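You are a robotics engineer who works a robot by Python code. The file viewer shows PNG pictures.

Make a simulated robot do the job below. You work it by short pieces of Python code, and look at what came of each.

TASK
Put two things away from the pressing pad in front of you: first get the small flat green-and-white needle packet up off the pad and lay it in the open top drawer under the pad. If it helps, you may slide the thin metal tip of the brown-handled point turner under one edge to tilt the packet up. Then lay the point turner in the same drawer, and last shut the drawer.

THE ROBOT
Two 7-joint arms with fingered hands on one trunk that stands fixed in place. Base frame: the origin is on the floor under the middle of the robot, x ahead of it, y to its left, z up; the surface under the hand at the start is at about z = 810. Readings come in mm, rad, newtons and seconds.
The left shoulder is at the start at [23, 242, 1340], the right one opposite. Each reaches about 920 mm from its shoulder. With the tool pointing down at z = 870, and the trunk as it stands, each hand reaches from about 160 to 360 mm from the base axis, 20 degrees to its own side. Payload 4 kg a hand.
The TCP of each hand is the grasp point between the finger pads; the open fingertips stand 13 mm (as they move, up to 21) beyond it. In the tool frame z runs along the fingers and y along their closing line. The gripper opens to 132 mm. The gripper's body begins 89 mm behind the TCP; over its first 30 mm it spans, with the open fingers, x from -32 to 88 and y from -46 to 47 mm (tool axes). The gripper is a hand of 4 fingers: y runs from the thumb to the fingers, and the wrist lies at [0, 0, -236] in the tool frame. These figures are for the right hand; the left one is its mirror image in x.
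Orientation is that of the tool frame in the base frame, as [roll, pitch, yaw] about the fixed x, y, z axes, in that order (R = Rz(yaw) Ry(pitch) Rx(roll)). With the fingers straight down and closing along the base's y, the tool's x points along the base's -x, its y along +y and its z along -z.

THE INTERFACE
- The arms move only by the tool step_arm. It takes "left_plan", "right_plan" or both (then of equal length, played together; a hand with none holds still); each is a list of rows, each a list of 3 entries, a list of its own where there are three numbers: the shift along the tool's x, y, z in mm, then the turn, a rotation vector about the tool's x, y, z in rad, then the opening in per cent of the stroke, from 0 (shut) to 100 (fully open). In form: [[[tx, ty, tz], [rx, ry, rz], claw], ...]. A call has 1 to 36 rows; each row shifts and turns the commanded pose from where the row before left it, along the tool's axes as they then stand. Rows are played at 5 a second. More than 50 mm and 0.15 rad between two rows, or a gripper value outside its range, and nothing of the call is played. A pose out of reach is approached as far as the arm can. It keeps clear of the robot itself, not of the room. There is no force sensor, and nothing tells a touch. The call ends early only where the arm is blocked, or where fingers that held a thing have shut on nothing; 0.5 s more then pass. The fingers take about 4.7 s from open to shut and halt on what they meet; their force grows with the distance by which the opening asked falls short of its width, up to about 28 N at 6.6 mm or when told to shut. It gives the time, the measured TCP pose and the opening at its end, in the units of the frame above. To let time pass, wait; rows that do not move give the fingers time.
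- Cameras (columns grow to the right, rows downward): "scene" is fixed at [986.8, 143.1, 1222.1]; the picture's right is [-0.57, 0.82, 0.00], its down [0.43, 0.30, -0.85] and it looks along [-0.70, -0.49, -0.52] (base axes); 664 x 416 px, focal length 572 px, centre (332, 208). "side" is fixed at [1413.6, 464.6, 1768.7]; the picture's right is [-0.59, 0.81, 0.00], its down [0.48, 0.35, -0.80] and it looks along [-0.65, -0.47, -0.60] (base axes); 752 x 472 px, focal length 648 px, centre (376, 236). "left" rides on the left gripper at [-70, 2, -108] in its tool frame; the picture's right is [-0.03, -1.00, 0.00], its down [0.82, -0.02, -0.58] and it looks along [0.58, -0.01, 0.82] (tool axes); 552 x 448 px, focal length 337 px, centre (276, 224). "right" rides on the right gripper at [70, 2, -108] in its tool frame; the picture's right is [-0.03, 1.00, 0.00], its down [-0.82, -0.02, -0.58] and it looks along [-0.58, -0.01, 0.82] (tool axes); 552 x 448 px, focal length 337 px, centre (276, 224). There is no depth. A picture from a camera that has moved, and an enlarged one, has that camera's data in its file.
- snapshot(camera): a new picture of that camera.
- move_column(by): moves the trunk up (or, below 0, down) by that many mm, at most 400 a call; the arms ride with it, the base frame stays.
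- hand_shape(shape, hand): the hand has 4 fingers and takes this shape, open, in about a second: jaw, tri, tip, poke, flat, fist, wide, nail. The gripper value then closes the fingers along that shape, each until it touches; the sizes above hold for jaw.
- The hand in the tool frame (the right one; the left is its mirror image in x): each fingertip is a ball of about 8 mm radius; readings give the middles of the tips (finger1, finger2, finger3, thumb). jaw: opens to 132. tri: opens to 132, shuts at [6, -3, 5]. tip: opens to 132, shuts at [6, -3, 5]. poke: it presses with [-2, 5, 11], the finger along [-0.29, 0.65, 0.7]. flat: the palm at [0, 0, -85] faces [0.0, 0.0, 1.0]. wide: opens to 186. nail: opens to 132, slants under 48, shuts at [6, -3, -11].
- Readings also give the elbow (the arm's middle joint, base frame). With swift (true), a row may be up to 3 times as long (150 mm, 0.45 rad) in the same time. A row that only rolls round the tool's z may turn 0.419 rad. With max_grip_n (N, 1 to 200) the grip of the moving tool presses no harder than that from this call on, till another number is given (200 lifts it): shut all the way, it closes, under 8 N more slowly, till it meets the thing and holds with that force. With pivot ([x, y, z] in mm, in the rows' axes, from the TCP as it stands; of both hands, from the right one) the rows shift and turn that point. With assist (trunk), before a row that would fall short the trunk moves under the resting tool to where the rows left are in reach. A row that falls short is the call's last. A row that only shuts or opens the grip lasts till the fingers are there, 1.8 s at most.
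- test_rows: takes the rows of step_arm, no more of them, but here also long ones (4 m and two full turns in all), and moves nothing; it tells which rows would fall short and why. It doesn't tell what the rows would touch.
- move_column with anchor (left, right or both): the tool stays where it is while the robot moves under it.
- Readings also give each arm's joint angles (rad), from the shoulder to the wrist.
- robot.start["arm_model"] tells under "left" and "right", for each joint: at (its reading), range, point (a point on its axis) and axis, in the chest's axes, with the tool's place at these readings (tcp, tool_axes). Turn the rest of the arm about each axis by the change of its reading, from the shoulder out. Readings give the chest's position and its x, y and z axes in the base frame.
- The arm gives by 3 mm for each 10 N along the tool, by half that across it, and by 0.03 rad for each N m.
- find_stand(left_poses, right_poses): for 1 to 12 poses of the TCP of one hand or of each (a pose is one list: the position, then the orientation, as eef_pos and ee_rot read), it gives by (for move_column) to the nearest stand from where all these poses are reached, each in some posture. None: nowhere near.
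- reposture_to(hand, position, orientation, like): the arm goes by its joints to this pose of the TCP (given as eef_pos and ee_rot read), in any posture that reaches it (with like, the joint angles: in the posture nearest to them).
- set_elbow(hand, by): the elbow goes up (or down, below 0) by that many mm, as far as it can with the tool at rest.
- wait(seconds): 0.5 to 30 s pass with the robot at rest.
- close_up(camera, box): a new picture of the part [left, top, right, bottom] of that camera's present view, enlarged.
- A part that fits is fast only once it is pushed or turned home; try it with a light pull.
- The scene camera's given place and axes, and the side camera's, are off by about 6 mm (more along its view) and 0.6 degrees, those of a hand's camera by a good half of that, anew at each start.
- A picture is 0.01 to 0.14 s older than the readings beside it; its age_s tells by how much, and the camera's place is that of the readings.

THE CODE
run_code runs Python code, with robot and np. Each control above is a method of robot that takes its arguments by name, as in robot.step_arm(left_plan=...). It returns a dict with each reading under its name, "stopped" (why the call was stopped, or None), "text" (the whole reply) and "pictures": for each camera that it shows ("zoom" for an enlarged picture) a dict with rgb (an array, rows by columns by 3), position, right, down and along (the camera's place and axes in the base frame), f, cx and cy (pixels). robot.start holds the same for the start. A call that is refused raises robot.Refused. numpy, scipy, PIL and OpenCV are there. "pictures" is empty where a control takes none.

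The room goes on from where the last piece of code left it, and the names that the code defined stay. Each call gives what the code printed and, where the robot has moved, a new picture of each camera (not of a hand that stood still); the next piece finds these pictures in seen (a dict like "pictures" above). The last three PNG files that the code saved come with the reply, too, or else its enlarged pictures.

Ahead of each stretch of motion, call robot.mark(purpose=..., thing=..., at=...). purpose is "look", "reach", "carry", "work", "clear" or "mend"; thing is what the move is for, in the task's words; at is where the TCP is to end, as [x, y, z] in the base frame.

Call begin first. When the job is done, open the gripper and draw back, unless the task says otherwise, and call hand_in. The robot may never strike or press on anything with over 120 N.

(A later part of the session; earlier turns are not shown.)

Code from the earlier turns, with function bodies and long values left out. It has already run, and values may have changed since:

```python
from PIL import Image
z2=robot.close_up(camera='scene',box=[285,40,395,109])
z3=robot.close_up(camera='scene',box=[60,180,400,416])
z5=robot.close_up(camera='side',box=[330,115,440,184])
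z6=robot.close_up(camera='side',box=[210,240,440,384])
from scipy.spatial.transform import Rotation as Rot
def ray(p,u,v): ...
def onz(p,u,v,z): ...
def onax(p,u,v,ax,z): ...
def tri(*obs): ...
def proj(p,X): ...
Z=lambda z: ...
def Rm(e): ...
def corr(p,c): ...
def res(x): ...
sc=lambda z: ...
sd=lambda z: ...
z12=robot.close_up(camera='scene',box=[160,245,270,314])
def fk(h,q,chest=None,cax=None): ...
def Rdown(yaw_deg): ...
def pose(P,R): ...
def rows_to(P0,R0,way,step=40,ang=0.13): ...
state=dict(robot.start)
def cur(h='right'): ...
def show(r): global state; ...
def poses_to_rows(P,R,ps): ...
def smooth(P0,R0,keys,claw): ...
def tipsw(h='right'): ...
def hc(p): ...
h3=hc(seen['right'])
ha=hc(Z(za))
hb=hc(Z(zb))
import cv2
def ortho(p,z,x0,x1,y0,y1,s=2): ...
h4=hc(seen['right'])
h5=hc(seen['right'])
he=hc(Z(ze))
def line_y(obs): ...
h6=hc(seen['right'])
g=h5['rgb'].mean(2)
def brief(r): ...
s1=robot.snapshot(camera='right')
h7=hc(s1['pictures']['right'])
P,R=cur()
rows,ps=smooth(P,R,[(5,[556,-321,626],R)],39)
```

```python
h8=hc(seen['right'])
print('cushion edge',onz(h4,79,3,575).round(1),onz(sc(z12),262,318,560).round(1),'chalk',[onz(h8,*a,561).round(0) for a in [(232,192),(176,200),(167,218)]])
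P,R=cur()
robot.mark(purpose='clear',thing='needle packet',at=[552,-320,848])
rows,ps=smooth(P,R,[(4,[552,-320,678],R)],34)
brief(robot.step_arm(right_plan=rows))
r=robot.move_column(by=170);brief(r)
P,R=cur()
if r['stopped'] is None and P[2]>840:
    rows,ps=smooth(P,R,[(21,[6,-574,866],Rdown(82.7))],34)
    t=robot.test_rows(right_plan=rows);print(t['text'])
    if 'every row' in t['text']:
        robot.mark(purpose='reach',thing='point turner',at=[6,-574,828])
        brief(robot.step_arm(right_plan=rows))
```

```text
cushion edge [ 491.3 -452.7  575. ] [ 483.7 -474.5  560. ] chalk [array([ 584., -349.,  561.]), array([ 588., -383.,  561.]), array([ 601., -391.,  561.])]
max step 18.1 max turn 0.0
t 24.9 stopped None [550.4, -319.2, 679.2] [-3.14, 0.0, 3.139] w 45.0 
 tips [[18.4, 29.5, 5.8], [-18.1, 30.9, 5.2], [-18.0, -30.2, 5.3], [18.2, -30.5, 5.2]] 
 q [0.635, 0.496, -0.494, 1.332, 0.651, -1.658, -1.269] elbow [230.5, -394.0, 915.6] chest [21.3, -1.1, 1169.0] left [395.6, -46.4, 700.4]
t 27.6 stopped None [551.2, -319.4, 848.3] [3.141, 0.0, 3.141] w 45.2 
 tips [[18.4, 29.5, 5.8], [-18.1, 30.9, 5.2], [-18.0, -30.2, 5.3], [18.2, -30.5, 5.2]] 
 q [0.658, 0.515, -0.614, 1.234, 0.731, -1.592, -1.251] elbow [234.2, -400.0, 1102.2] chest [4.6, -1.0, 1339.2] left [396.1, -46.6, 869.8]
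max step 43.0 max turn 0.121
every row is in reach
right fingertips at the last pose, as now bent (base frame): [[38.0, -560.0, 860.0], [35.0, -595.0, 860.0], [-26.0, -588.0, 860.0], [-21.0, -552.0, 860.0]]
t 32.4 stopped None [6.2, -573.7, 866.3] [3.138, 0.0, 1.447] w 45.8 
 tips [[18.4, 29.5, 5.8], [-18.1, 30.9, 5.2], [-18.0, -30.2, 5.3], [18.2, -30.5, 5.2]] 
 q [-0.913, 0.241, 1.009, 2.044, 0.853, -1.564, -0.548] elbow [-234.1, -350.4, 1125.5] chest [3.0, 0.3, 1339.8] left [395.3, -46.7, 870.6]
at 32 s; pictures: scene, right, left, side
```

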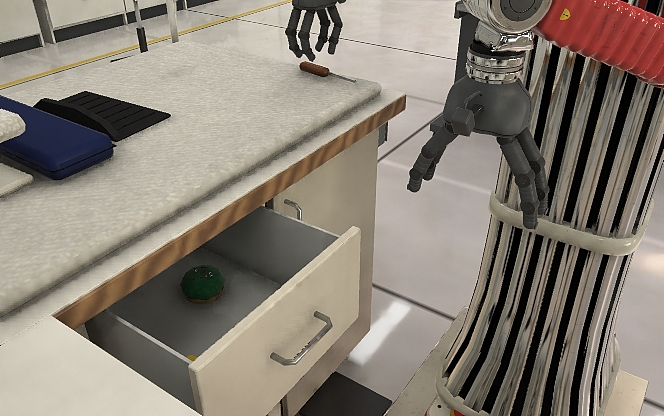

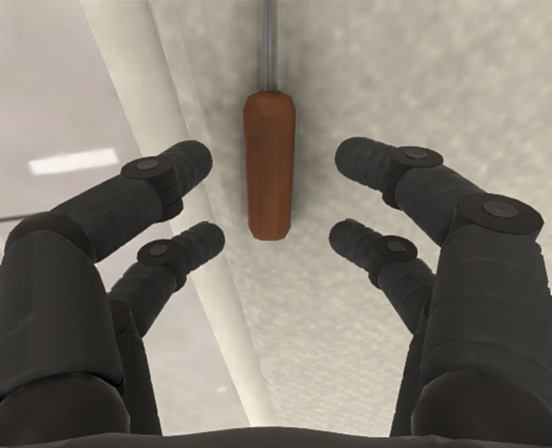

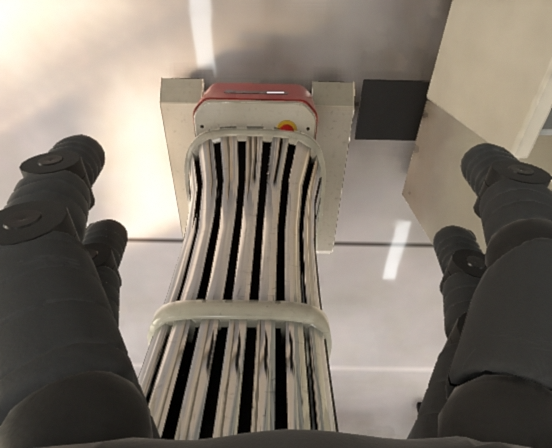

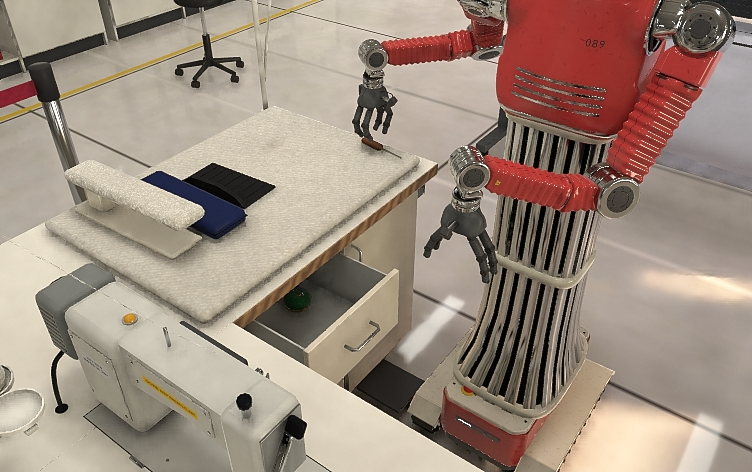

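```python
h9=hc(seen['right'])
for a in [(270,0),(268,91),(244,115),(296,115),(248,225),(291,225),(270,240)]: print(a,onz(h9,*a,821.5).round(1))
print(tri((h9,268,93),(sc(z2),255,201),(sd(z5),353,230)))
zz=robot.close_up(camera='right',box=[160,70,380,249])
```

```text
(270, 0) [  14.7 -506.3  821.5]
(268, 91) [   8.6 -538.3  821.5]
(244, 115) [  -3.7 -546.9  821.5]
(296, 115) [  19.3 -550.4  821.5]
(248, 225) [ -13.9 -606.3  821.5]
(291, 225) [   9.5 -609.9  821.5]
(270, 240) [  -3.6 -618.4  821.5]
(array([   8.6, -539.3,  821.2]), [0.2, 0.8, 0.7])
at 32 s; pictures: 068_zoom.png
```

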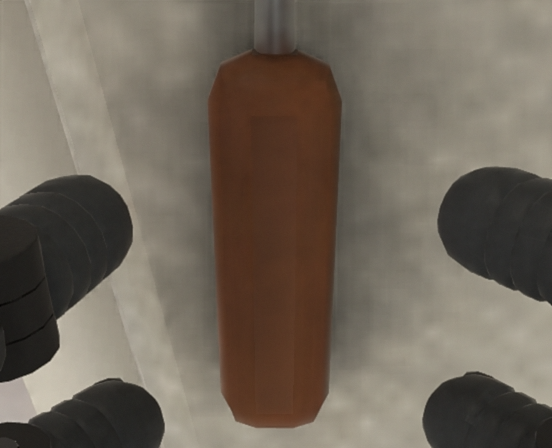

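```python
P,R=cur()
robot.mark(purpose='reach',thing='point turner',at=[3.3,-575.5,826.3])
rows,ps=smooth(P,R,[(6,[3.3,-575.5,826.3],Rdown(80.8))],34)
brief(robot.step_arm(right_plan=rows))
P,R=cur()
if abs(P[2]-826.3)<2.5 and abs(P[0]-3.3)<3:
    brief(robot.step_arm(right_plan=[[[0,0,0],[0,0,0],0]],max_grip_n=12))
    Pg,Rg=cur()
    s1=robot.snapshot(camera='right');Image.fromarray(s1['pictures']['right']['rgb']).save('g.png')
    if 18<state['right_grip_width']<26:
        robot.mark(purpose='carry',thing='point turner',at=[525,-404,576])
        rows,ps=smooth(Pg,Rg,[(7,Pg+[0,0,40],Rg)],0)
        brief(robot.step_arm(right_plan=rows))
zt=robot.close_up(camera='scene',box=[265,0,395,81])
zu=robot.close_up(camera='side',box=[290,30,490,156])
```

```text
max step 9.7 max turn 0.009
t 33.9 stopped None [2.7, -575.4, 825.1] [-3.138, 0.004, 1.405] w 45.8 
 tips [[18.4, 29.5, 5.8], [-18.1, 30.9, 5.2], [-18.0, -30.2, 5.3], [18.2, -30.5, 5.2]] 
 q [-0.869, 0.229, 0.946, 1.948, 0.787, -1.492, -0.546] elbow [-225.6, -345.7, 1112.3] chest [3.0, 0.4, 1339.8] left [395.3, -46.7, 870.6]
t 35.7 stopped None [2.8, -575.3, 825.3] [-3.138, 0.003, 1.405] w 17.6 
 tips [[18.2, 19.1, 6.1], [-18.1, 18.5, 4.6], [-17.8, -16.3, 4.8], [17.8, -15.4, 5.4]] 
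 q [-0.869, 0.229, 0.946, 1.95, 0.789, -1.492, -0.545] elbow [-225.6, -345.7, 1112.3] chest [3.0, 0.3, 1339.8] left [395.3, -46.7, 870.6]
at 36 s; pictures: scene, right, side, g.png
```

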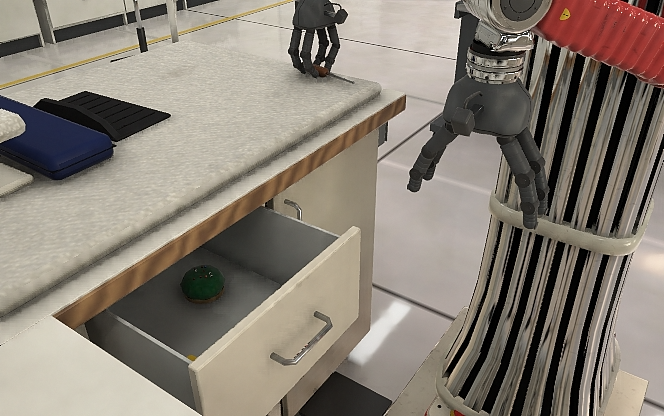

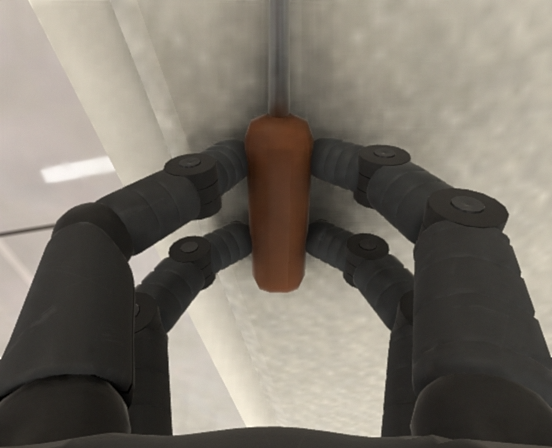

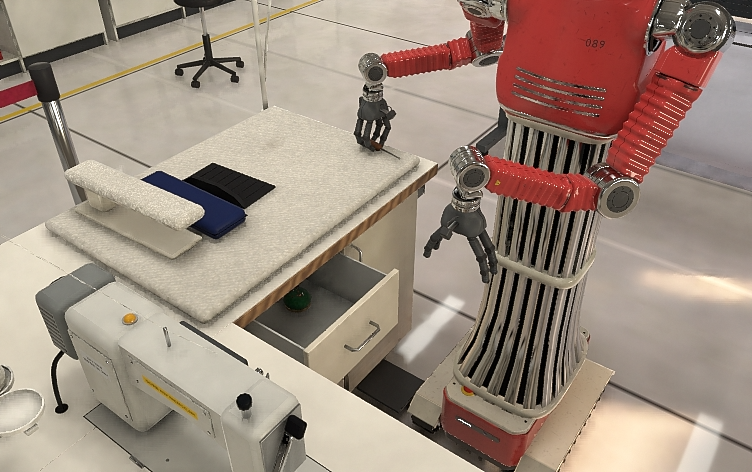

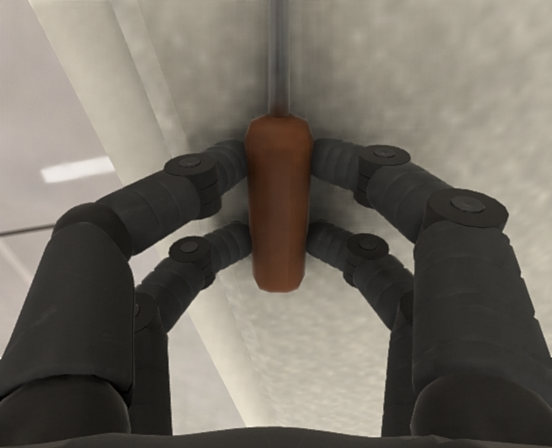

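```python
Pg,Rg=cur()
robot.mark(purpose='carry',thing='point turner',at=[525,-404,576])
rows,ps=smooth(Pg,Rg,[(4,Pg+[0,0,24],Rg),(7,Pg+[18,9,40],Rdown(86)),(24,[490,-330,846],Rdown(174)),(30,[527,-322,796],Rdown(180))],0)
for Pi,Ri,_ in ps: print(Pi.round(0),(Pi+Ri@[120,0,4]).round(0))
t=robot.test_rows(right_plan=rows);print(t['text'])
if 'every row' in t['text']:
    brief(robot.step_arm(right_plan=rows))
zt=robot.close_up(camera='scene',box=[130,50,400,290])
Image.fromarray(Z(zt)['rgb']).save('t.png')
```

```text
max step 41.7 max turn 0.118
[   3. -575.  828.] [  23. -457.  824.]
[   3. -575.  834.] [  23. -457.  830.]
[   3. -575.  842.] [  23. -457.  838.]
[   3. -575.  849.] [  23. -457.  845.]
[   6. -574.  856.] [  24. -455.  852.]
[  12. -571.  862.] [  26. -451.  858.]
[  21. -566.  865.] [  29. -447.  861.]
[  33. -560.  865.] [  35. -440.  861.]
[  50. -551.  865.] [  44. -431.  861.]
[  73. -539.  865.] [  57. -420.  861.]
[ 100. -525.  864.] [  73. -408.  860.]
[ 131. -509.  864.] [  92. -395.  860.]
[ 164. -491.  863.] [ 113. -382.  859.]
[ 199. -472.  862.] [ 136. -370.  858.]
[ 236. -453.  861.] [ 161. -359.  857.]
[ 273. -434.  860.] [ 187. -350.  856.]
[ 309. -415.  859.] [ 215. -341.  855.]
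[ 345. -397.  857.] [ 242. -334.  853.]
[ 378. -380.  856.] [ 270. -328.  852.]
[ 409. -365.  854.] [ 296. -324.  850.]
[ 436. -352.  852.] [ 321. -320.  848.]
[ 460. -342.  850.] [ 342. -318.  846.]
[ 478. -334.  848.] [ 359. -317.  844.]
[ 490. -330.  846.] [ 371. -317.  842.]
[ 499. -328.  841.] [ 379. -318.  837.]
[ 508. -326.  831.] [ 388. -320.  827.]
[ 515. -324.  819.] [ 395. -320.  815.]
[ 521. -323.  808.] [ 401. -321.  804.]
[ 526. -322.  799.] [ 406. -322.  795.]
[ 527. -322.  796.] [ 407. -322.  792.]
every row is in reach
right fingertips at the last pose, as now bent (base frame): [[509.0, -302.0, 793.0], [545.0, -302.0, 793.0], [545.0, -337.0, 793.0], [509.0, -336.0, 793.0]]
t 42.2 stopped None [527.6, -322.2, 797.2] [3.136, 0.002, -3.141] w 18.2 
 tips [[18.2, 19.1, 6.1], [-17.9, 18.2, 5.4], [-17.8, -16.3, 4.8], [17.8, -15.4, 5.4]] 
 q [0.531, 0.454, -0.49, 1.21, 0.611, -1.534, -1.328] elbow [206.9, -384.8, 1069.9] chest [4.5, -0.9, 1338.1] left [396.5, -47.1, 871.2]
at 42 s; pictures: scene, right, side, t.png
```

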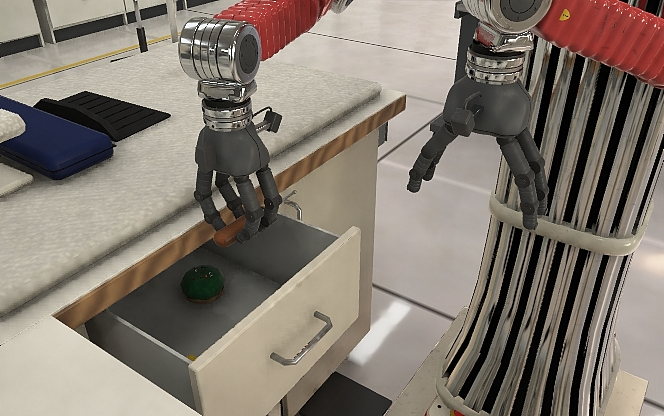

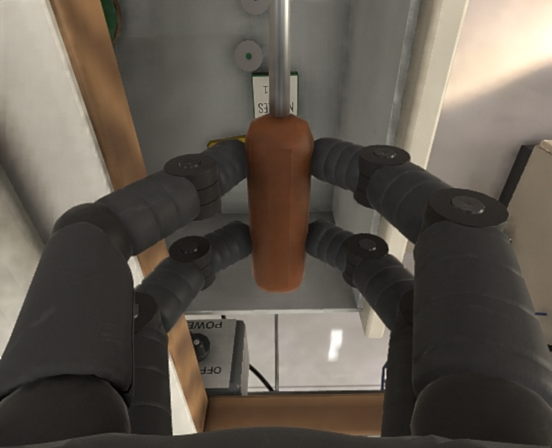

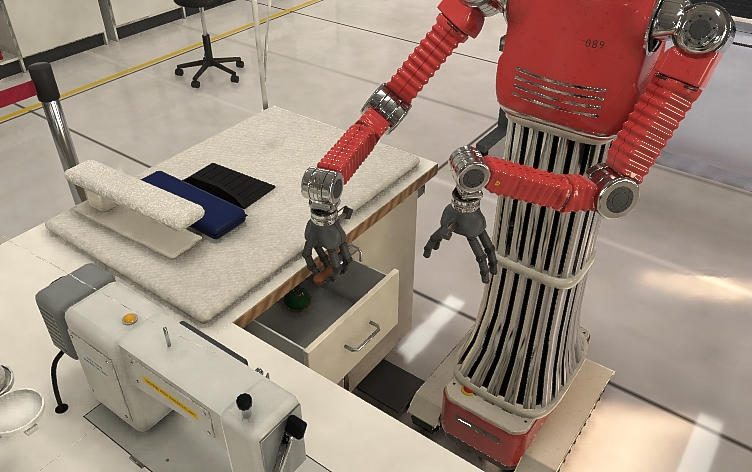

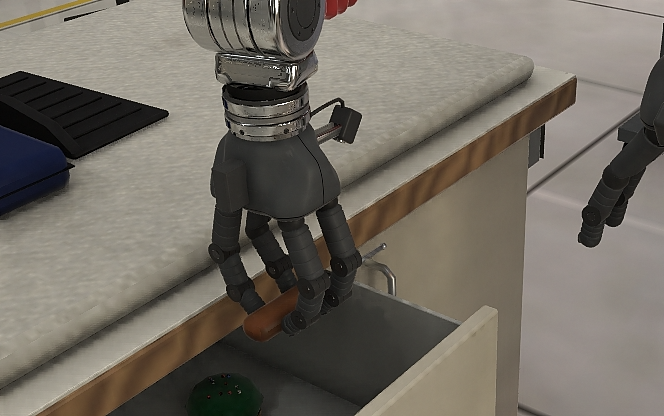

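```python
def Rroll(deg,yaw=180): return Rot.from_rotvec([-np.radians(deg),0,0]).as_matrix()@Rdown(yaw)
print(Rroll(22).round(2))
sil=np.array([[-25,13],[-46,-5],[-57,-45],[-50,-89],[-47,-138],[-31,-140],[-31,-183],[-37,-184],[-37,-196],[-47,-197],[-50,-236],[-47,-275],[47,-275],[50,-236],[47,-197],[37,-196],[37,-184],[31,-183],[31,-150],[47,-120],[50,-89],[55,-45],[47,-5],[27,13]],float)
dense=np.concatenate([np.linspace(sil[i],sil[i+1],12) for i in range(len(sil)-1)])
def boxd(pts,y0,y1,z0,z1):
    dy=np.maximum(y0-pts[:,0],pts[:,0]-y1);dz=np.maximum(z0-pts[:,1],pts[:,1]-z1)
    return float(np.min(np.where((dy>0)&(dz>0),np.hypot(dy,dz),np.maximum(dy,dz))))
def clear(P,R):
    W=(P+(R@np.c_[np.zeros(len(dense)),dense].T).T)[:,1:]
    return [round(boxd(W,*b),1) for b in [(-900,-387,745,780),(-255,-233,544,728),(-357,-298,555,571)]]
P,R=cur()
zv=robot.close_up(camera='scene',box=[150,10,310,260]);pv=sc(zv);im=np.ascontiguousarray(pv['rgb']).copy()
for X in [[-32,-47,-89],[-32,-47,-138],[-32,47,-89],[0,-47,-236],[0,47,-236],[0,0,-236],[0,0,-150],[0,0,-183],[119,1.4,3.8]]:
    u=proj(pv,P+R@np.array(X));cv2.circle(im,(int(u[0]),int(u[1])),2,(0,255,0),-1)
Image.fromarray(im).save('v.png')
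Ps=P-[0,0,170]
keys=[(3,[528,-340,616],Rroll(7)),(7,[530,-388,598],Rroll(20)),(10,[530,-405,590],Rroll(22)),(14,[530,-407,577.5],Rroll(22))]
rows,ps=smooth(Ps,R,keys,0)
for Pi,Ri,_ in ps: print(Pi.round(0),clear(Pi,Ri),(Pi+Ri@[0,0,-236]).round(0))
```

```text
[[-1.    0.    0.  ]
 [ 0.    0.93 -0.37]
 [-0.   -0.37 -0.93]]
max step 14.5 max turn 0.069
[ 528. -325.  625.] [15.9, 14.3, 40.7] [ 527. -321.  861.]
[ 528. -332.  621.] [15.3, 19.0, 34.9] [ 528. -316.  856.]
[ 528. -340.  616.] [14.4, 23.8, 28.8] [ 528. -311.  850.]
[ 528. -350.  612.] [12.2, 27.6, 22.9] [ 528. -308.  844.]
[ 529. -364.  607.] [8.9, 33.9, 16.3] [ 529. -306.  835.]
[ 530. -378.  602.] [5.5, 41.1, 10.2] [ 530. -305.  827.]
[ 530. -388.  598.] [2.4, 44.6, 8.9] [ 530. -307.  820.]
[ 530. -396.  595.] [4.2, 43.0, 8.7] [ 530. -311.  815.]
[ 530. -402.  593.] [6.8, 42.8, 8.2] [ 530. -315.  812.]
[ 530. -405.  590.] [9.4, 42.4, 6.5] [ 530. -317.  809.]
[ 530. -406.  586.] [11.0, 40.9, 4.2] [ 530. -317.  805.]
[ 530. -406.  582.] [11.0, 39.2, 2.5] [ 530. -318.  801.]
[ 530. -407.  579.] [10.4, 38.0, 1.2] [ 530. -318.  798.]
[ 530. -407.  578.] [10.2, 37.5, 0.5] [ 530. -319.  796.]
at 42 s; pictures: v.png
```

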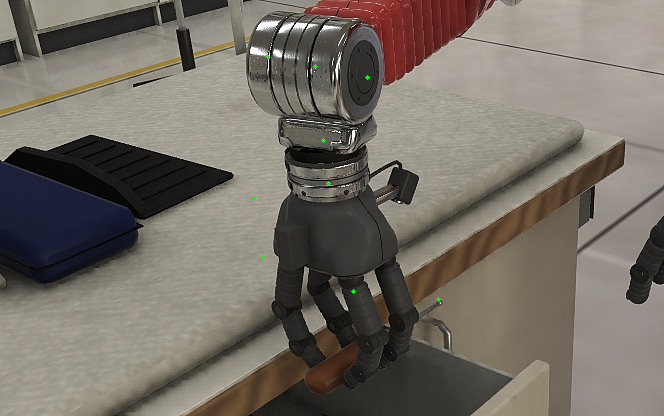

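```python
robot.mark(purpose='carry',thing='point turner',at=[530,-407,577])
r=robot.move_column(by=-170);brief(r)
P,R=cur()
keys=[(3,[528,-338,617],Rroll(8)),(7,[530,-382,600],Rroll(20.5)),(12,[530,-405,590],Rroll(22))]
rows,ps=smooth(P,R,keys,0)
for Pi,Ri,_ in ps: print(Pi.round(0),clear(Pi,Ri))
t=robot.test_rows(right_plan=rows);print(t['text'])
if r['stopped'] is None and 'every row' in t['text'] and state['right_elbow'][2]>893:
    brief(robot.step_arm(right_plan=rows))
zt=robot.close_up(camera='scene',box=[130,20,420,330])
Image.fromarray(Z(zt)['rgb']).save('t.png')
```

```text
t 44.8 stopped None [528.0, -321.6, 628.6] [3.136, 0.003, -3.141] w 18.2 
 tips [[18.2, 19.1, 6.1], [-17.9, 18.2, 5.4], [-17.8, -16.3, 4.8], [17.8, -15.4, 5.4]] 
 q [0.576, 0.532, -0.576, 1.304, 0.691, -1.518, -1.246] elbow [209.6, -406.5, 903.3] chest [21.5, -0.1, 1169.1] left [395.4, -47.5, 702.5]
max step 13.5 max turn 0.069
[ 528. -324.  626.] [16.9, 13.3, 41.9]
[ 528. -331.  622.] [17.9, 17.2, 35.7]
[ 528. -338.  617.] [18.2, 19.8, 29.4]
[ 528. -348.  613.] [16.9, 22.7, 23.5]
[ 529. -360.  608.] [14.4, 28.1, 17.1]
[ 530. -373.  603.] [11.5, 34.6, 11.4]
[ 530. -382.  600.] [8.2, 41.0, 8.5]
[ 530. -389.  597.] [4.5, 40.9, 8.1]
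[ 530. -395.  594.] [4.9, 40.6, 7.6]
[ 530. -400.  592.] [7.2, 41.2, 7.1]
[ 530. -404.  591.] [8.8, 42.0, 6.8]
[ 530. -405.  590.] [9.4, 42.4, 6.5]
every row is in reach
right fingertips at the last pose, as now bent (base frame): [[511.0, -389.0, 578.0], [547.0, -390.0, 578.0], [547.0, -421.0, 591.0], [511.0, -420.0, 590.0]]
t 47.5 stopped None [529.6, -403.9, 586.9] [-2.757, 0.004, 3.14] w 18.2 
 tips [[18.2, 19.1, 6.1], [-17.9, 18.2, 5.4], [-17.8, -16.3, 4.8], [17.8, -15.4, 5.4]] 
 q [0.63, 0.511, -0.75, 1.11, 0.386, -1.464, -1.173] elbow [227.7, -395.3, 910.8] chest [21.7, -0.3, 1169.0] left [396.1, -48.3, 700.9]
at 48 s; pictures: scene, right, left, side, t.png
```

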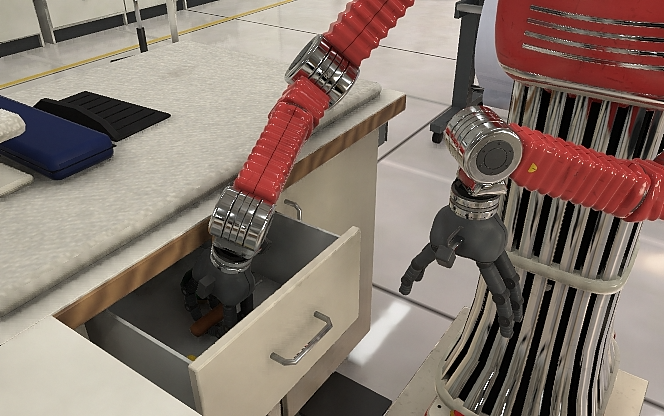

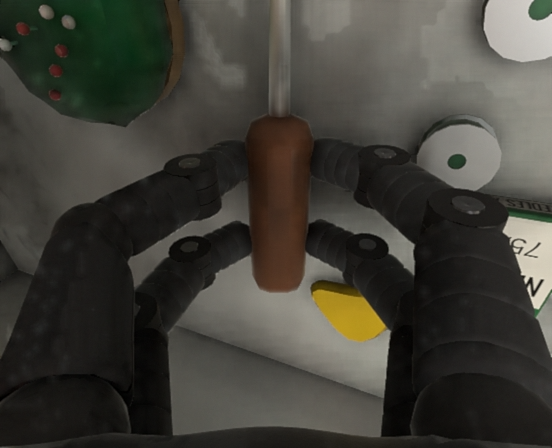

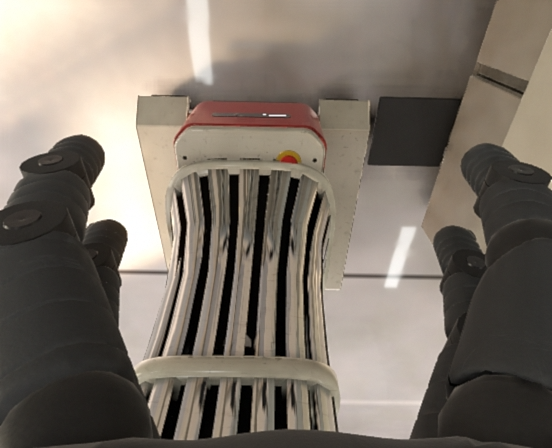

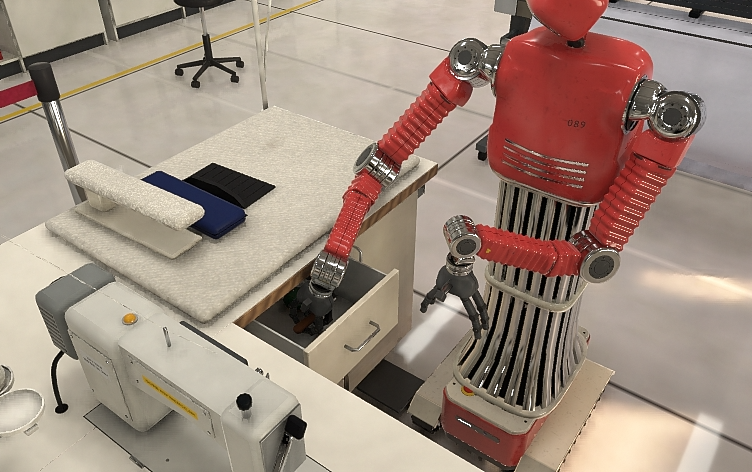

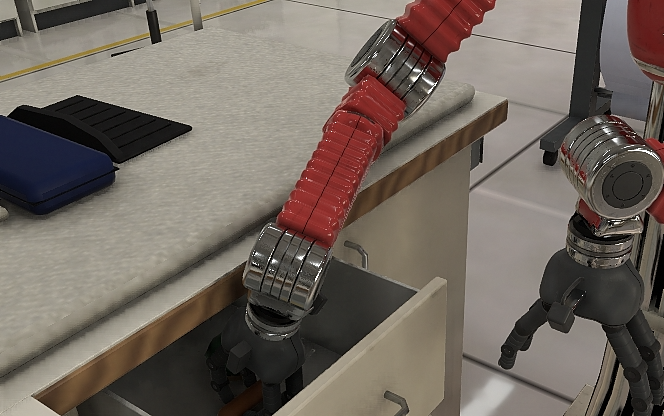

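```python
P,R=cur()
rows,ps=smooth(P,R,[(4,[529.6,-405.5,576.8],R)],0)
brief(robot.step_arm(right_plan=rows))
robot.mark(purpose='clear',thing='point turner',at=[528,-322,628])
brief(robot.step_arm(right_plan=[[[0,0,0],[0,0,0],24]]))
print(tipsw().round(1))
```

```text
max step 3.5 max turn 0.0
t 48.7 stopped None [528.2, -406.5, 578.9] [-2.757, 0.004, 3.14] w 18.2 
 tips [[18.2, 19.1, 6.1], [-17.9, 18.2, 5.4], [-17.8, -16.3, 4.8], [17.8, -15.4, 5.4]] 
 q [0.632, 0.499, -0.754, 1.07, 0.38, -1.433, -1.18] elbow [230.1, -396.6, 908.8] chest [21.7, -0.2, 1169.0] left [396.2, -48.3, 700.8]
t 49.9 stopped None [528.2, -406.4, 579.3] [-2.757, 0.004, 3.14] w 35.1 
 tips [[18.0, 26.5, 5.9], [-18.7, 24.8, 5.0], [-17.5, -24.2, 5.3], [17.9, -23.7, 4.9]] 
 q [0.632, 0.499, -0.754, 1.072, 0.38, -1.433, -1.18] elbow [230.1, -396.6, 908.8] chest [21.6, -0.2, 1169.0] left [396.1, -48.3, 700.8]
[[ 510.3 -384.   563.8]
 [ 547.  -385.3  565.4]
 [ 545.6 -430.8  583.5]
 [ 510.2 -430.2  583.6]]
at 50 s; pictures: scene, right, side
```

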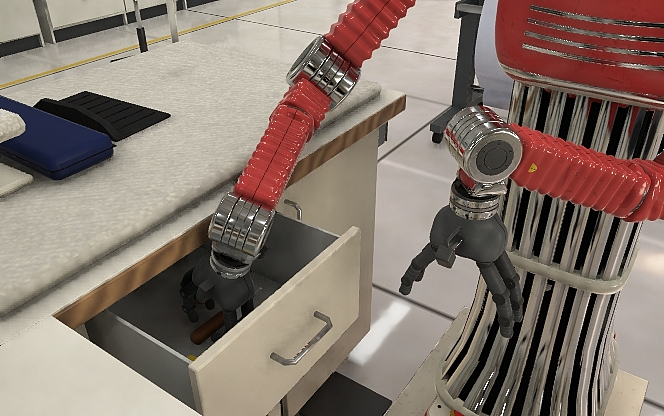

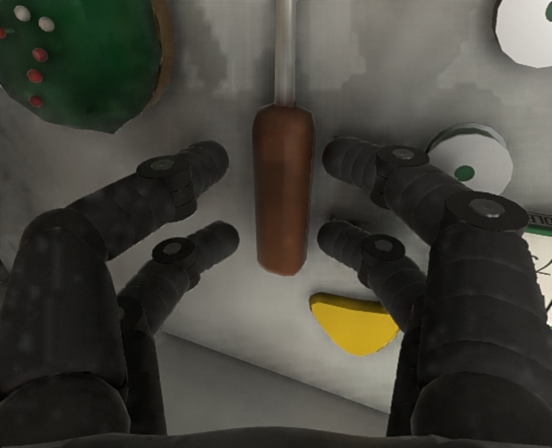

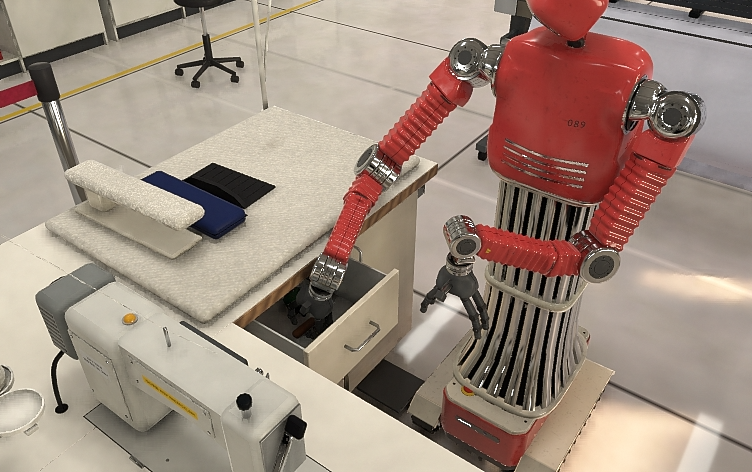

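```python
P,R=cur()
robot.mark(purpose='clear',thing='point turner',at=[524,-321,715])
keys=[(3,[528,-400,596],Rroll(22)),(6,[527,-376,606],Rroll(19)),(9,[526,-336,620],Rroll(7)),(12,[524,-321,635],Rroll(0))]
rows,ps=smooth(P,R,keys,24)
for Pi,Ri,_ in ps: print(Pi.round(0),clear(Pi,Ri))
t=robot.test_rows(right_plan=rows);print(t['text'])
if 'every row' in t['text']:
    r=robot.step_arm(right_plan=rows);brief(r)
    s1=robot.snapshot(camera='right');Image.fromarray(s1['pictures']['right']['rgb']).save('g.png')
    if r['stopped'] is None and abs(cur()[0][1]+321)<5:
        brief(robot.move_column(by=80))
```

```text
max step 16.2 max turn 0.083
[ 528. -405.  583.] [12.2, 38.4, 2.1]
[ 528. -403.  590.] [9.6, 40.8, 5.8]
[ 528. -400.  596.] [3.4, 43.1, 10.5]
[ 528. -395.  600.] [-0.2, 44.2, 12.2]
[ 527. -386.  603.] [3.6, 44.9, 12.3]
[ 527. -376.  606.] [8.2, 37.5, 13.9]
[ 527. -363.  610.] [12.3, 29.8, 19.4]
[ 526. -347.  615.] [15.7, 23.2, 26.1]
[ 526. -336.  620.] [17.6, 19.9, 32.8]
[ 525. -329.  626.] [17.7, 16.0, 40.2]
[ 524. -323.  632.] [17.4, 12.4, 47.7]
[ 524. -321.  635.] [17.4, 11.0, 51.0]
every row is in reach
right fingertips at the last pose, as now bent (base frame): [[507.0, -295.0, 630.0], [543.0, -296.0, 630.0], [543.0, -345.0, 630.0], [507.0, -345.0, 630.0]]
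t 52.7 stopped None [524.7, -321.7, 635.6] [-3.141, -0.006, -3.14] w 33.4 
 tips [[18.3, 24.0, 4.9], [-18.2, 23.9, 5.8], [-17.5, -24.2, 5.3], [17.9, -23.7, 4.9]] 
 q [0.574, 0.539, -0.578, 1.33, 0.693, -1.543, -1.236] elbow [211.4, -410.5, 904.3] chest [21.6, -0.3, 1169.0] left [396.1, -48.3, 700.8]
t 54.3 stopped None [526.0, -320.1, 713.2] [-3.141, -0.006, -3.14] w 33.4 
 tips [[18.3, 24.0, 4.9], [-18.2, 23.9, 5.8], [-17.5, -24.2, 5.3], [17.9, -23.7, 4.9]] 
 q [0.595, 0.553, -0.663, 1.272, 0.747, -1.501, -1.22] elbow [212.5, -410.5, 997.6] chest [11.9, -0.6, 1247.9] left [395.2, -47.2, 780.3]
at 54 s; pictures: scene, right, left, side, g.png
```

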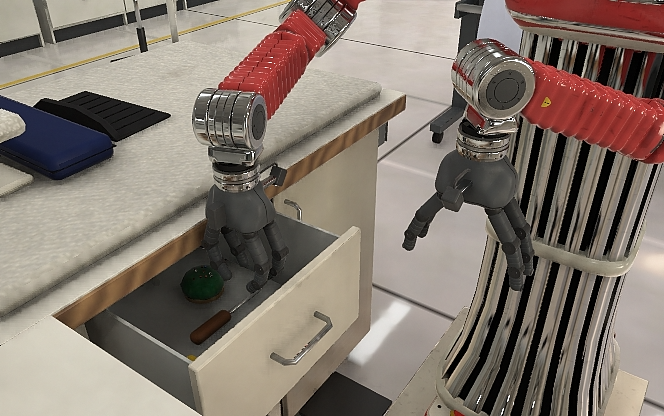

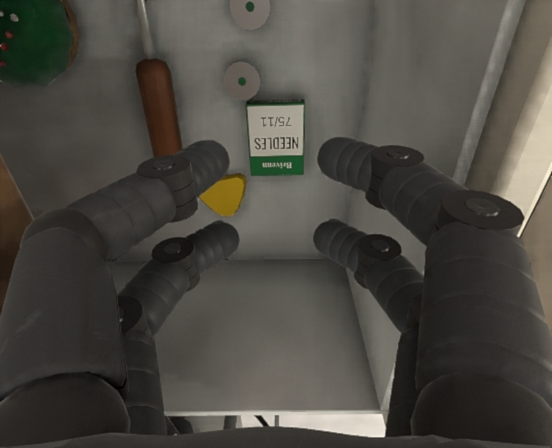

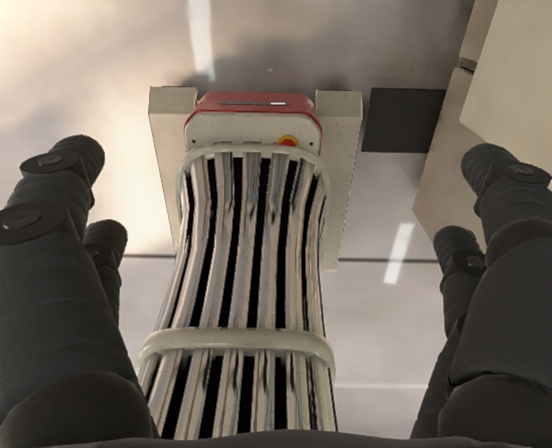

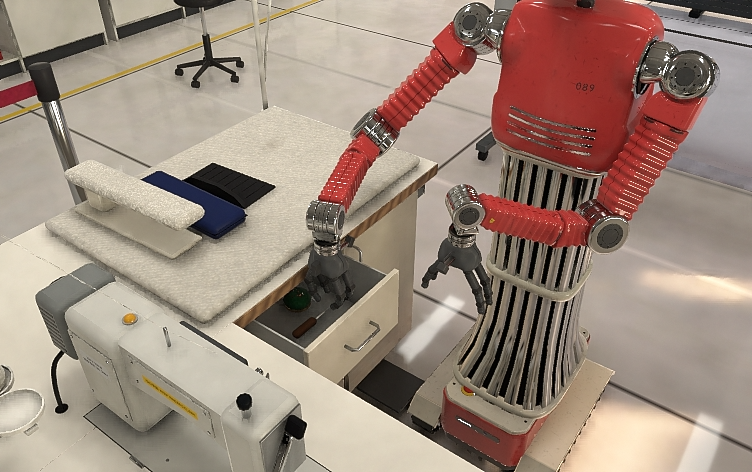

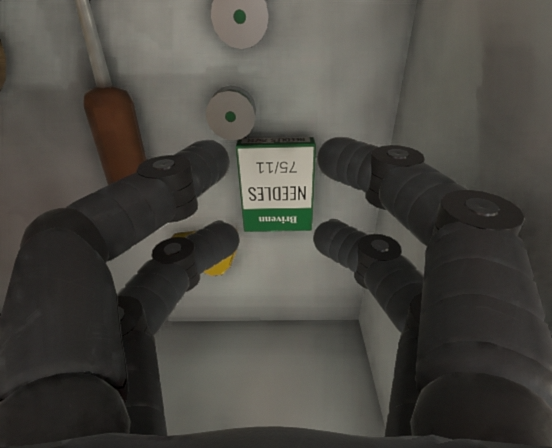

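```python
P,R=cur();PL,RL=cur('left')
keys=[(4,[520,-311,752],Rroll(4)),(8,[497,-262,768],Rroll(16)),(13,[452,-186,745],Rroll(34)),(21,[424,-198,638],Rroll(50))]
rowsR,ps=smooth(P,R,keys,0)
rowsL,psL=smooth(PL,RL,[(11,[385,165,780],RL),(21,[385,165,780],RL)],100)
for (Pi,Ri,_),(Li,_,_) in zip(ps,psL): print(Pi.round(0),clear(Pi,Ri)[:2],(Pi+Ri@[0,0,-236]).round(0),Li.round(0))
push=rows_to(ps[-1][0],ps[-1][1],[([424,-408,638],Rroll(50),0)],step=25)
print(robot.test_rows(right_plan=rowsR+push,left_plan=rowsL+[[[0,0,0],[0,0,0],100]]*len(push))['text'])
# cabinet front
print('door post',tri((hb if False else h3,64,96),(sc(z3),452,98)) )
print('door post2',tri((h3,109,80),(sc(z3),431,38),(sd(z6),464,21)),tri((h3,64,96),(sc(z3),431,38),(sd(z6),464,21)))
```

```text
max step 22.6 max turn 0.068
max step 28.9 max turn 0.0
[ 526. -319.  718.] [10.9, 16.0] [ 527. -318.  954.] [395. -42. 780.]
[ 524. -317.  730.] [13.5, 16.4] [ 525. -312.  966.] [394. -29. 780.]
[ 522. -315.  743.] [19.4, 21.5] [ 523. -304.  979.] [393.  -8. 780.]
[ 520. -311.  752.] [26.0, 25.7] [ 520. -295.  987.] [392.  17. 780.]
[ 516. -304.  758.] [35.6, 24.9] [ 516. -279.  992.] [391.  44. 780.]
[ 511. -291.  763.] [50.2, 21.3] [ 511. -254.  996.] [389.  73. 780.]
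[ 504. -277.  767.] [66.7, 20.0] [ 504. -225.  997.] [388. 101. 780.]
[ 497. -262.  768.] [82.3, 20.1] [ 497. -197.  995.] [387. 126. 780.]
[ 489. -245.  767.] [100.1, 19.4] [ 489. -167.  989.] [386. 147. 780.]
[ 479. -226.  763.] [121.4, 29.8] [ 479. -132.  980.] [385. 160. 780.]
[ 468. -206.  758.] [142.2, 29.8] [468. -98. 967.] [385. 165. 780.]
[ 459. -192.  752.] [158.4, 28.5] [459. -70. 954.] [385. 165. 780.]
[ 452. -186.  745.] [165.7, 27.7] [452. -54. 941.] [385. 165. 780.]
[ 447. -187.  735.] [166.6, 22.1] [447. -45. 925.] [385. 165. 780.]
[ 442. -188.  721.] [166.8, 17.1] [442. -38. 903.] [385. 165. 780.]
[ 437. -190.  703.] [166.6, 13.6] [437. -31. 878.] [385. 165. 780.]
[ 433. -192.  685.] [167.5, 11.8] [433. -26. 853.] [385. 165. 780.]
[ 429. -194.  667.] [169.9, 10.9] [429. -22. 829.] [385. 165. 780.]
[ 426. -196.  652.] [173.1, 10.1] [426. -19. 809.] [385. 165. 780.]
[ 425. -197.  642.] [175.9, 9.4] [425. -18. 795.] [385. 165. 780.]
[ 424. -198.  638.] [177.1, 9.0] [424. -17. 790.] [385. 165. 780.]
every row is in reach
left fingertips at the last pose, as now bent (base frame): [[403.0, 239.0, 777.0], [367.0, 239.0, 777.0], [367.0, 91.0, 777.0], [403.0, 91.0, 777.0]]
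right fingertips at the last pose, as now bent (base frame): [[406.0, -397.0, 618.0], [442.0, -397.0, 618.0], [442.0, -428.0, 655.0], [406.0, -428.0, 655.0]]
door post (array([ 247.7, -461.2,  567.4]), [12.5, 12.5])
door post2 (array([ 352. , -378.4,  728.4]), [11.4, 5.4, 8.4]) (array([ 307.3, -418.3,  688.6]), [6.5, 3.0, 3.4])
at 54 s; pictures: scene, side
```

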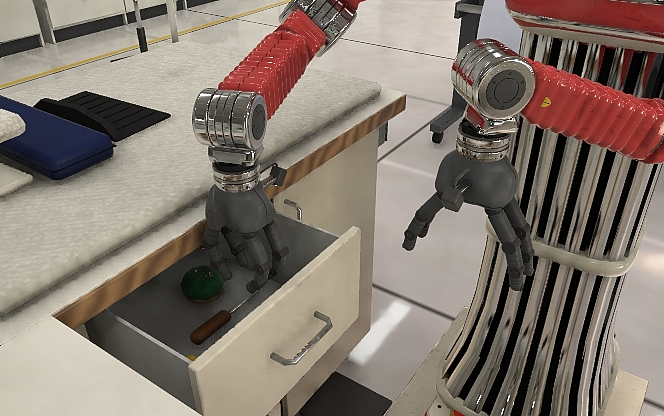

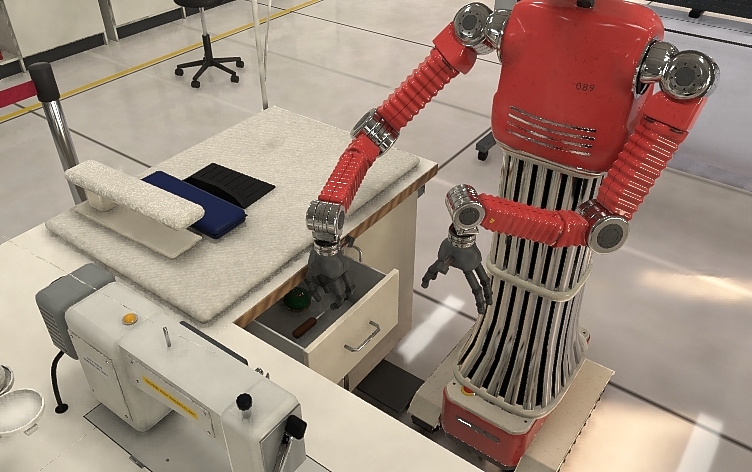

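```python
robot.mark(purpose='reach',thing='drawer',at=[424,-198,638])
brief(robot.step_arm(right_plan=rowsR,left_plan=rowsL))
print(tipsw().round(1))
```

```text
t 59.6 stopped None [423.4, -198.7, 637.8] [-2.271, 0.004, -3.135] w 0.2 
 tips [[18.2, 5.5, 4.5], [-17.3, 7.8, 4.9], [-17.9, -4.1, 4.8], [18.2, -8.1, 5.5]] 
 q [0.642, 0.051, -1.333, 0.876, 0.185, -1.824, -0.586] elbow [236.5, -231.8, 961.9] chest [10.3, 0.1, 1248.6] left [383.7, 165.2, 782.5]
[[ 405.2 -198.7  630.6]
 [ 440.7 -197.3  628.7]
 [ 441.3 -204.9  637.9]
 [ 405.3 -208.2  640.4]]
at 60 s; pictures: scene, right, left, side
```

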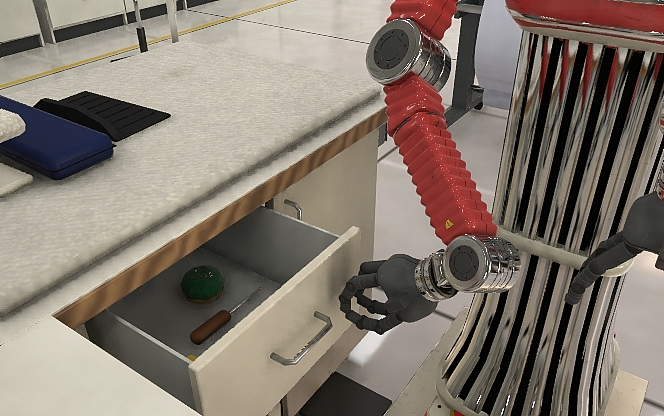

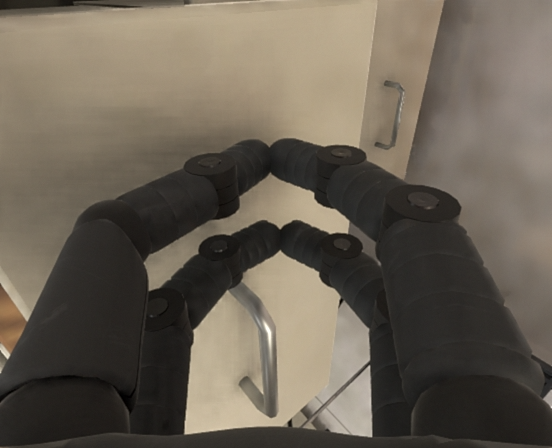

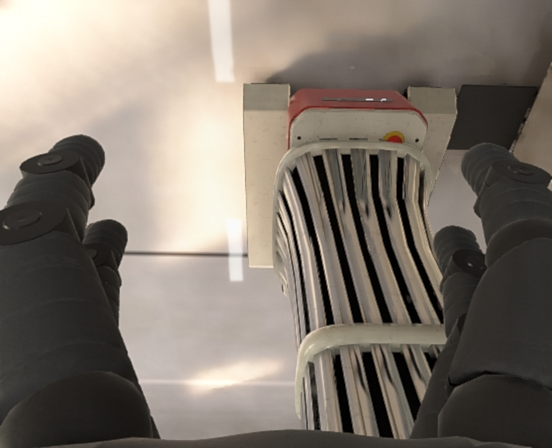

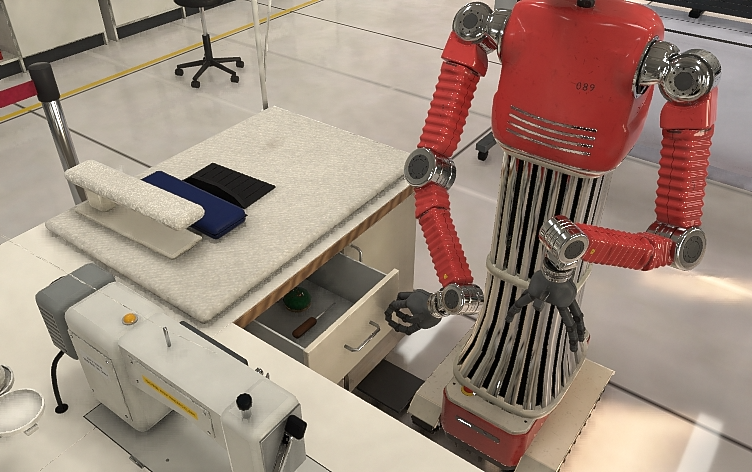

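```python
h10=hc(seen['right'])
print('lower front',onax(h10,386,83,0,478).round(1),onax(h10,376,146,0,578).round(1),'this front',onax(h10,243,381,0,578).round(1))
P,R=cur()
robot.mark(purpose='work',thing='drawer',at=[424,-405,638])
rows,ps=smooth(P,R,[(4,[424,-217,638],Rroll(50)),(22,[424,-388,638],Rroll(50))],0)
brief(robot.step_arm(right_plan=rows))
print(tipsw().round(1))
zt=robot.close_up(camera='scene',box=[60,180,400,416]);Image.fromarray(Z(zt)['rgb']).save('t.png')
zu=robot.close_up(camera='side',box=[210,240,440,384]);Image.fromarray(Z(zu)['rgb']).save('u.png')
```

```text
lower front [ 478.  -422.4  233. ] [ 578.  -421.3  234.7] this front [ 578.  -231.4  644.8]
max step 13.0 max turn 0.003
t 64.3 stopped None [421.7, -386.3, 641.3] [-2.266, -0.007, 3.137] w 0.0 
 tips [[18.1, 6.6, 4.7], [-17.7, 7.8, 5.8], [-18.2, -2.6, 4.2], [17.8, -5.1, 5.3]] 
 q [0.611, 0.469, -1.306, 1.15, 0.229, -1.709, -0.672] elbow [213.2, -375.2, 976.8] chest [10.3, 0.4, 1248.3] left [384.1, 165.0, 782.8]
[[ 403.5 -385.6  633.3]
 [ 439.3 -385.8  631.5]
 [ 439.9 -391.3  640.5]
 [ 403.9 -393.6  641.9]]
at 64 s; pictures: scene, right, side, t.png, u.png
```

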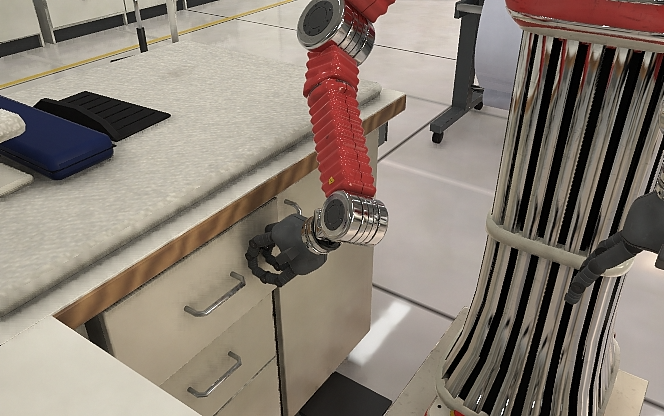

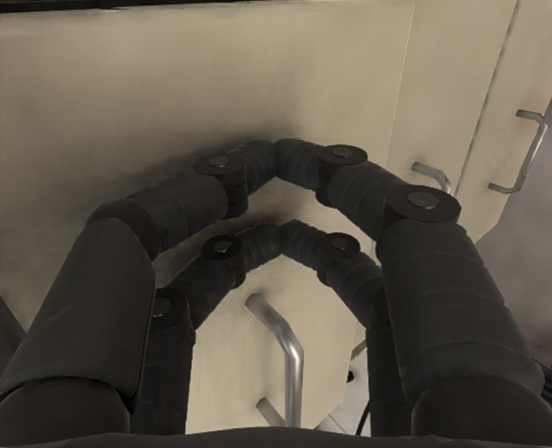

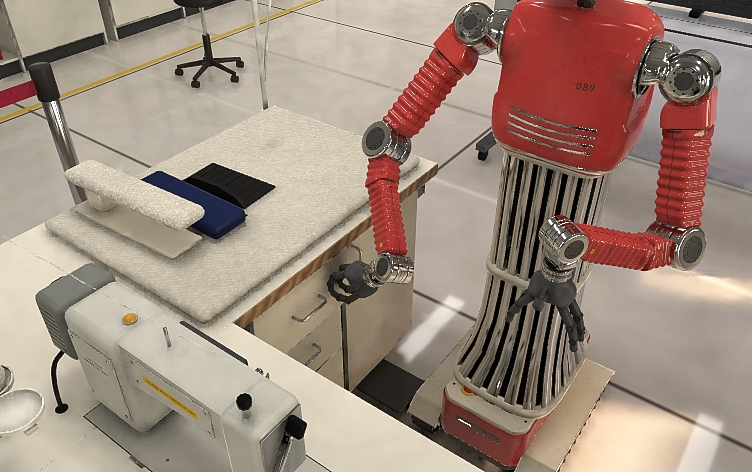

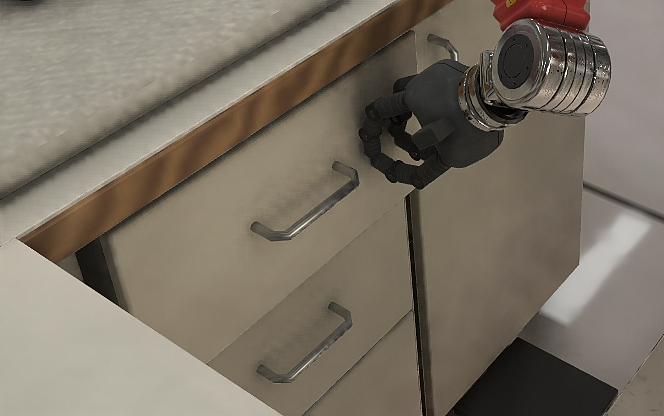

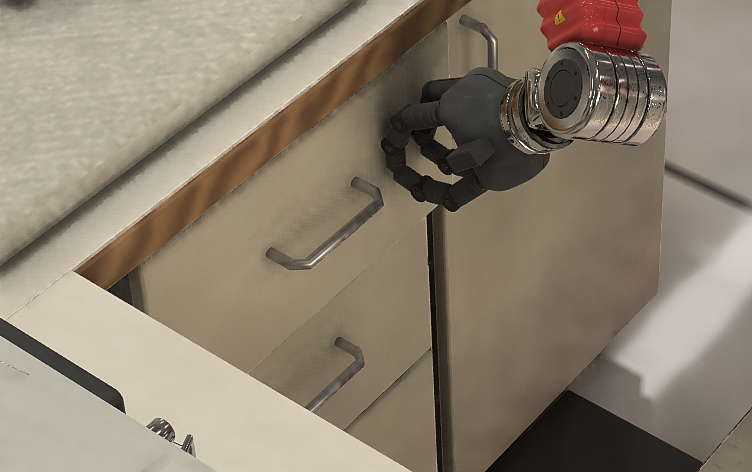

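```python
h11=hc(seen['right'])
print('top',onax(sc(zt),337,166,0,478.3).round(1),onax(sc(zt),255,227,0,578.3).round(1),onax(sd(zu),356,183,0,478).round(1),onax(sd(zu),271,254,0,578).round(1))
print('second',onax(sc(zt),332,307,0,478.3).round(1),onax(sc(zt),261,370,0,578.3).round(1),onax(sd(zu),339,342,0,478).round(1))
print('hand',onax(h11,252,300,0,478).round(1),onax(h11,262,403,0,578).round(1),onax(h11,416,166,0,478).round(1),onax(h11,518,113,0,478).round(1))
```

```text
top [ 478.3 -398.9  643. ] [ 578.3 -400.6  641.4] [ 478.  -399.4  641.1] [ 578.  -399.7  640.4]
second [ 478.3 -431.3  442.2] [ 578.3 -430.9  442.3] [ 478.  -431.6  442.1]
hand [ 478.  -398.4  645.2] [ 578.  -398.4  644.5] [ 478.  -428.6  449.2] [ 478.  -428.1  232.9]
at 64 s; pictures: none, as the robot has not moved
```

```python
P,R=cur()
print(clear(P+[0,-33,0],R))
robot.mark(purpose='work',thing='drawer',at=list(P+[0,-34,0]))
rows,ps=smooth(P,R,[(4,P+[0,-22,0],R),(9,P+[0,-34,0],R)],0)
brief(robot.step_arm(right_plan=rows))
print(tipsw().round(1))
zt=robot.close_up(camera='scene',box=[60,180,400,416]);Image.fromarray(Z(zt)['rgb']).save('t.png')
zu=robot.close_up(camera='side',box=[210,240,440,384]);Image.fromarray(Z(zu)['rgb']).save('u.png')
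```

```text
[9.2, 2.7, 46.4]
max step 7.4 max turn 0.0
t 66.3 stopped None [423.4, -417.9, 640.8] [-2.267, -0.006, 3.14] w 0.0 
 tips [[18.1, 6.6, 4.7], [-18.5, 7.2, 5.1], [-18.2, -2.6, 4.2], [18.9, -5.7, 5.6]] 
 q [0.606, 0.529, -1.295, 1.161, 0.232, -1.663, -0.695] elbow [206.6, -396.3, 985.8] chest [10.3, 0.5, 1248.3] left [384.1, 165.1, 782.8]
[[ 405.3 -417.2  632.8]
 [ 441.8 -417.2  631.9]
 [ 441.6 -422.8  640. ]
 [ 404.5 -425.8  641.7]]
at 66 s; pictures: scene, right, side, t.png, u.png
```

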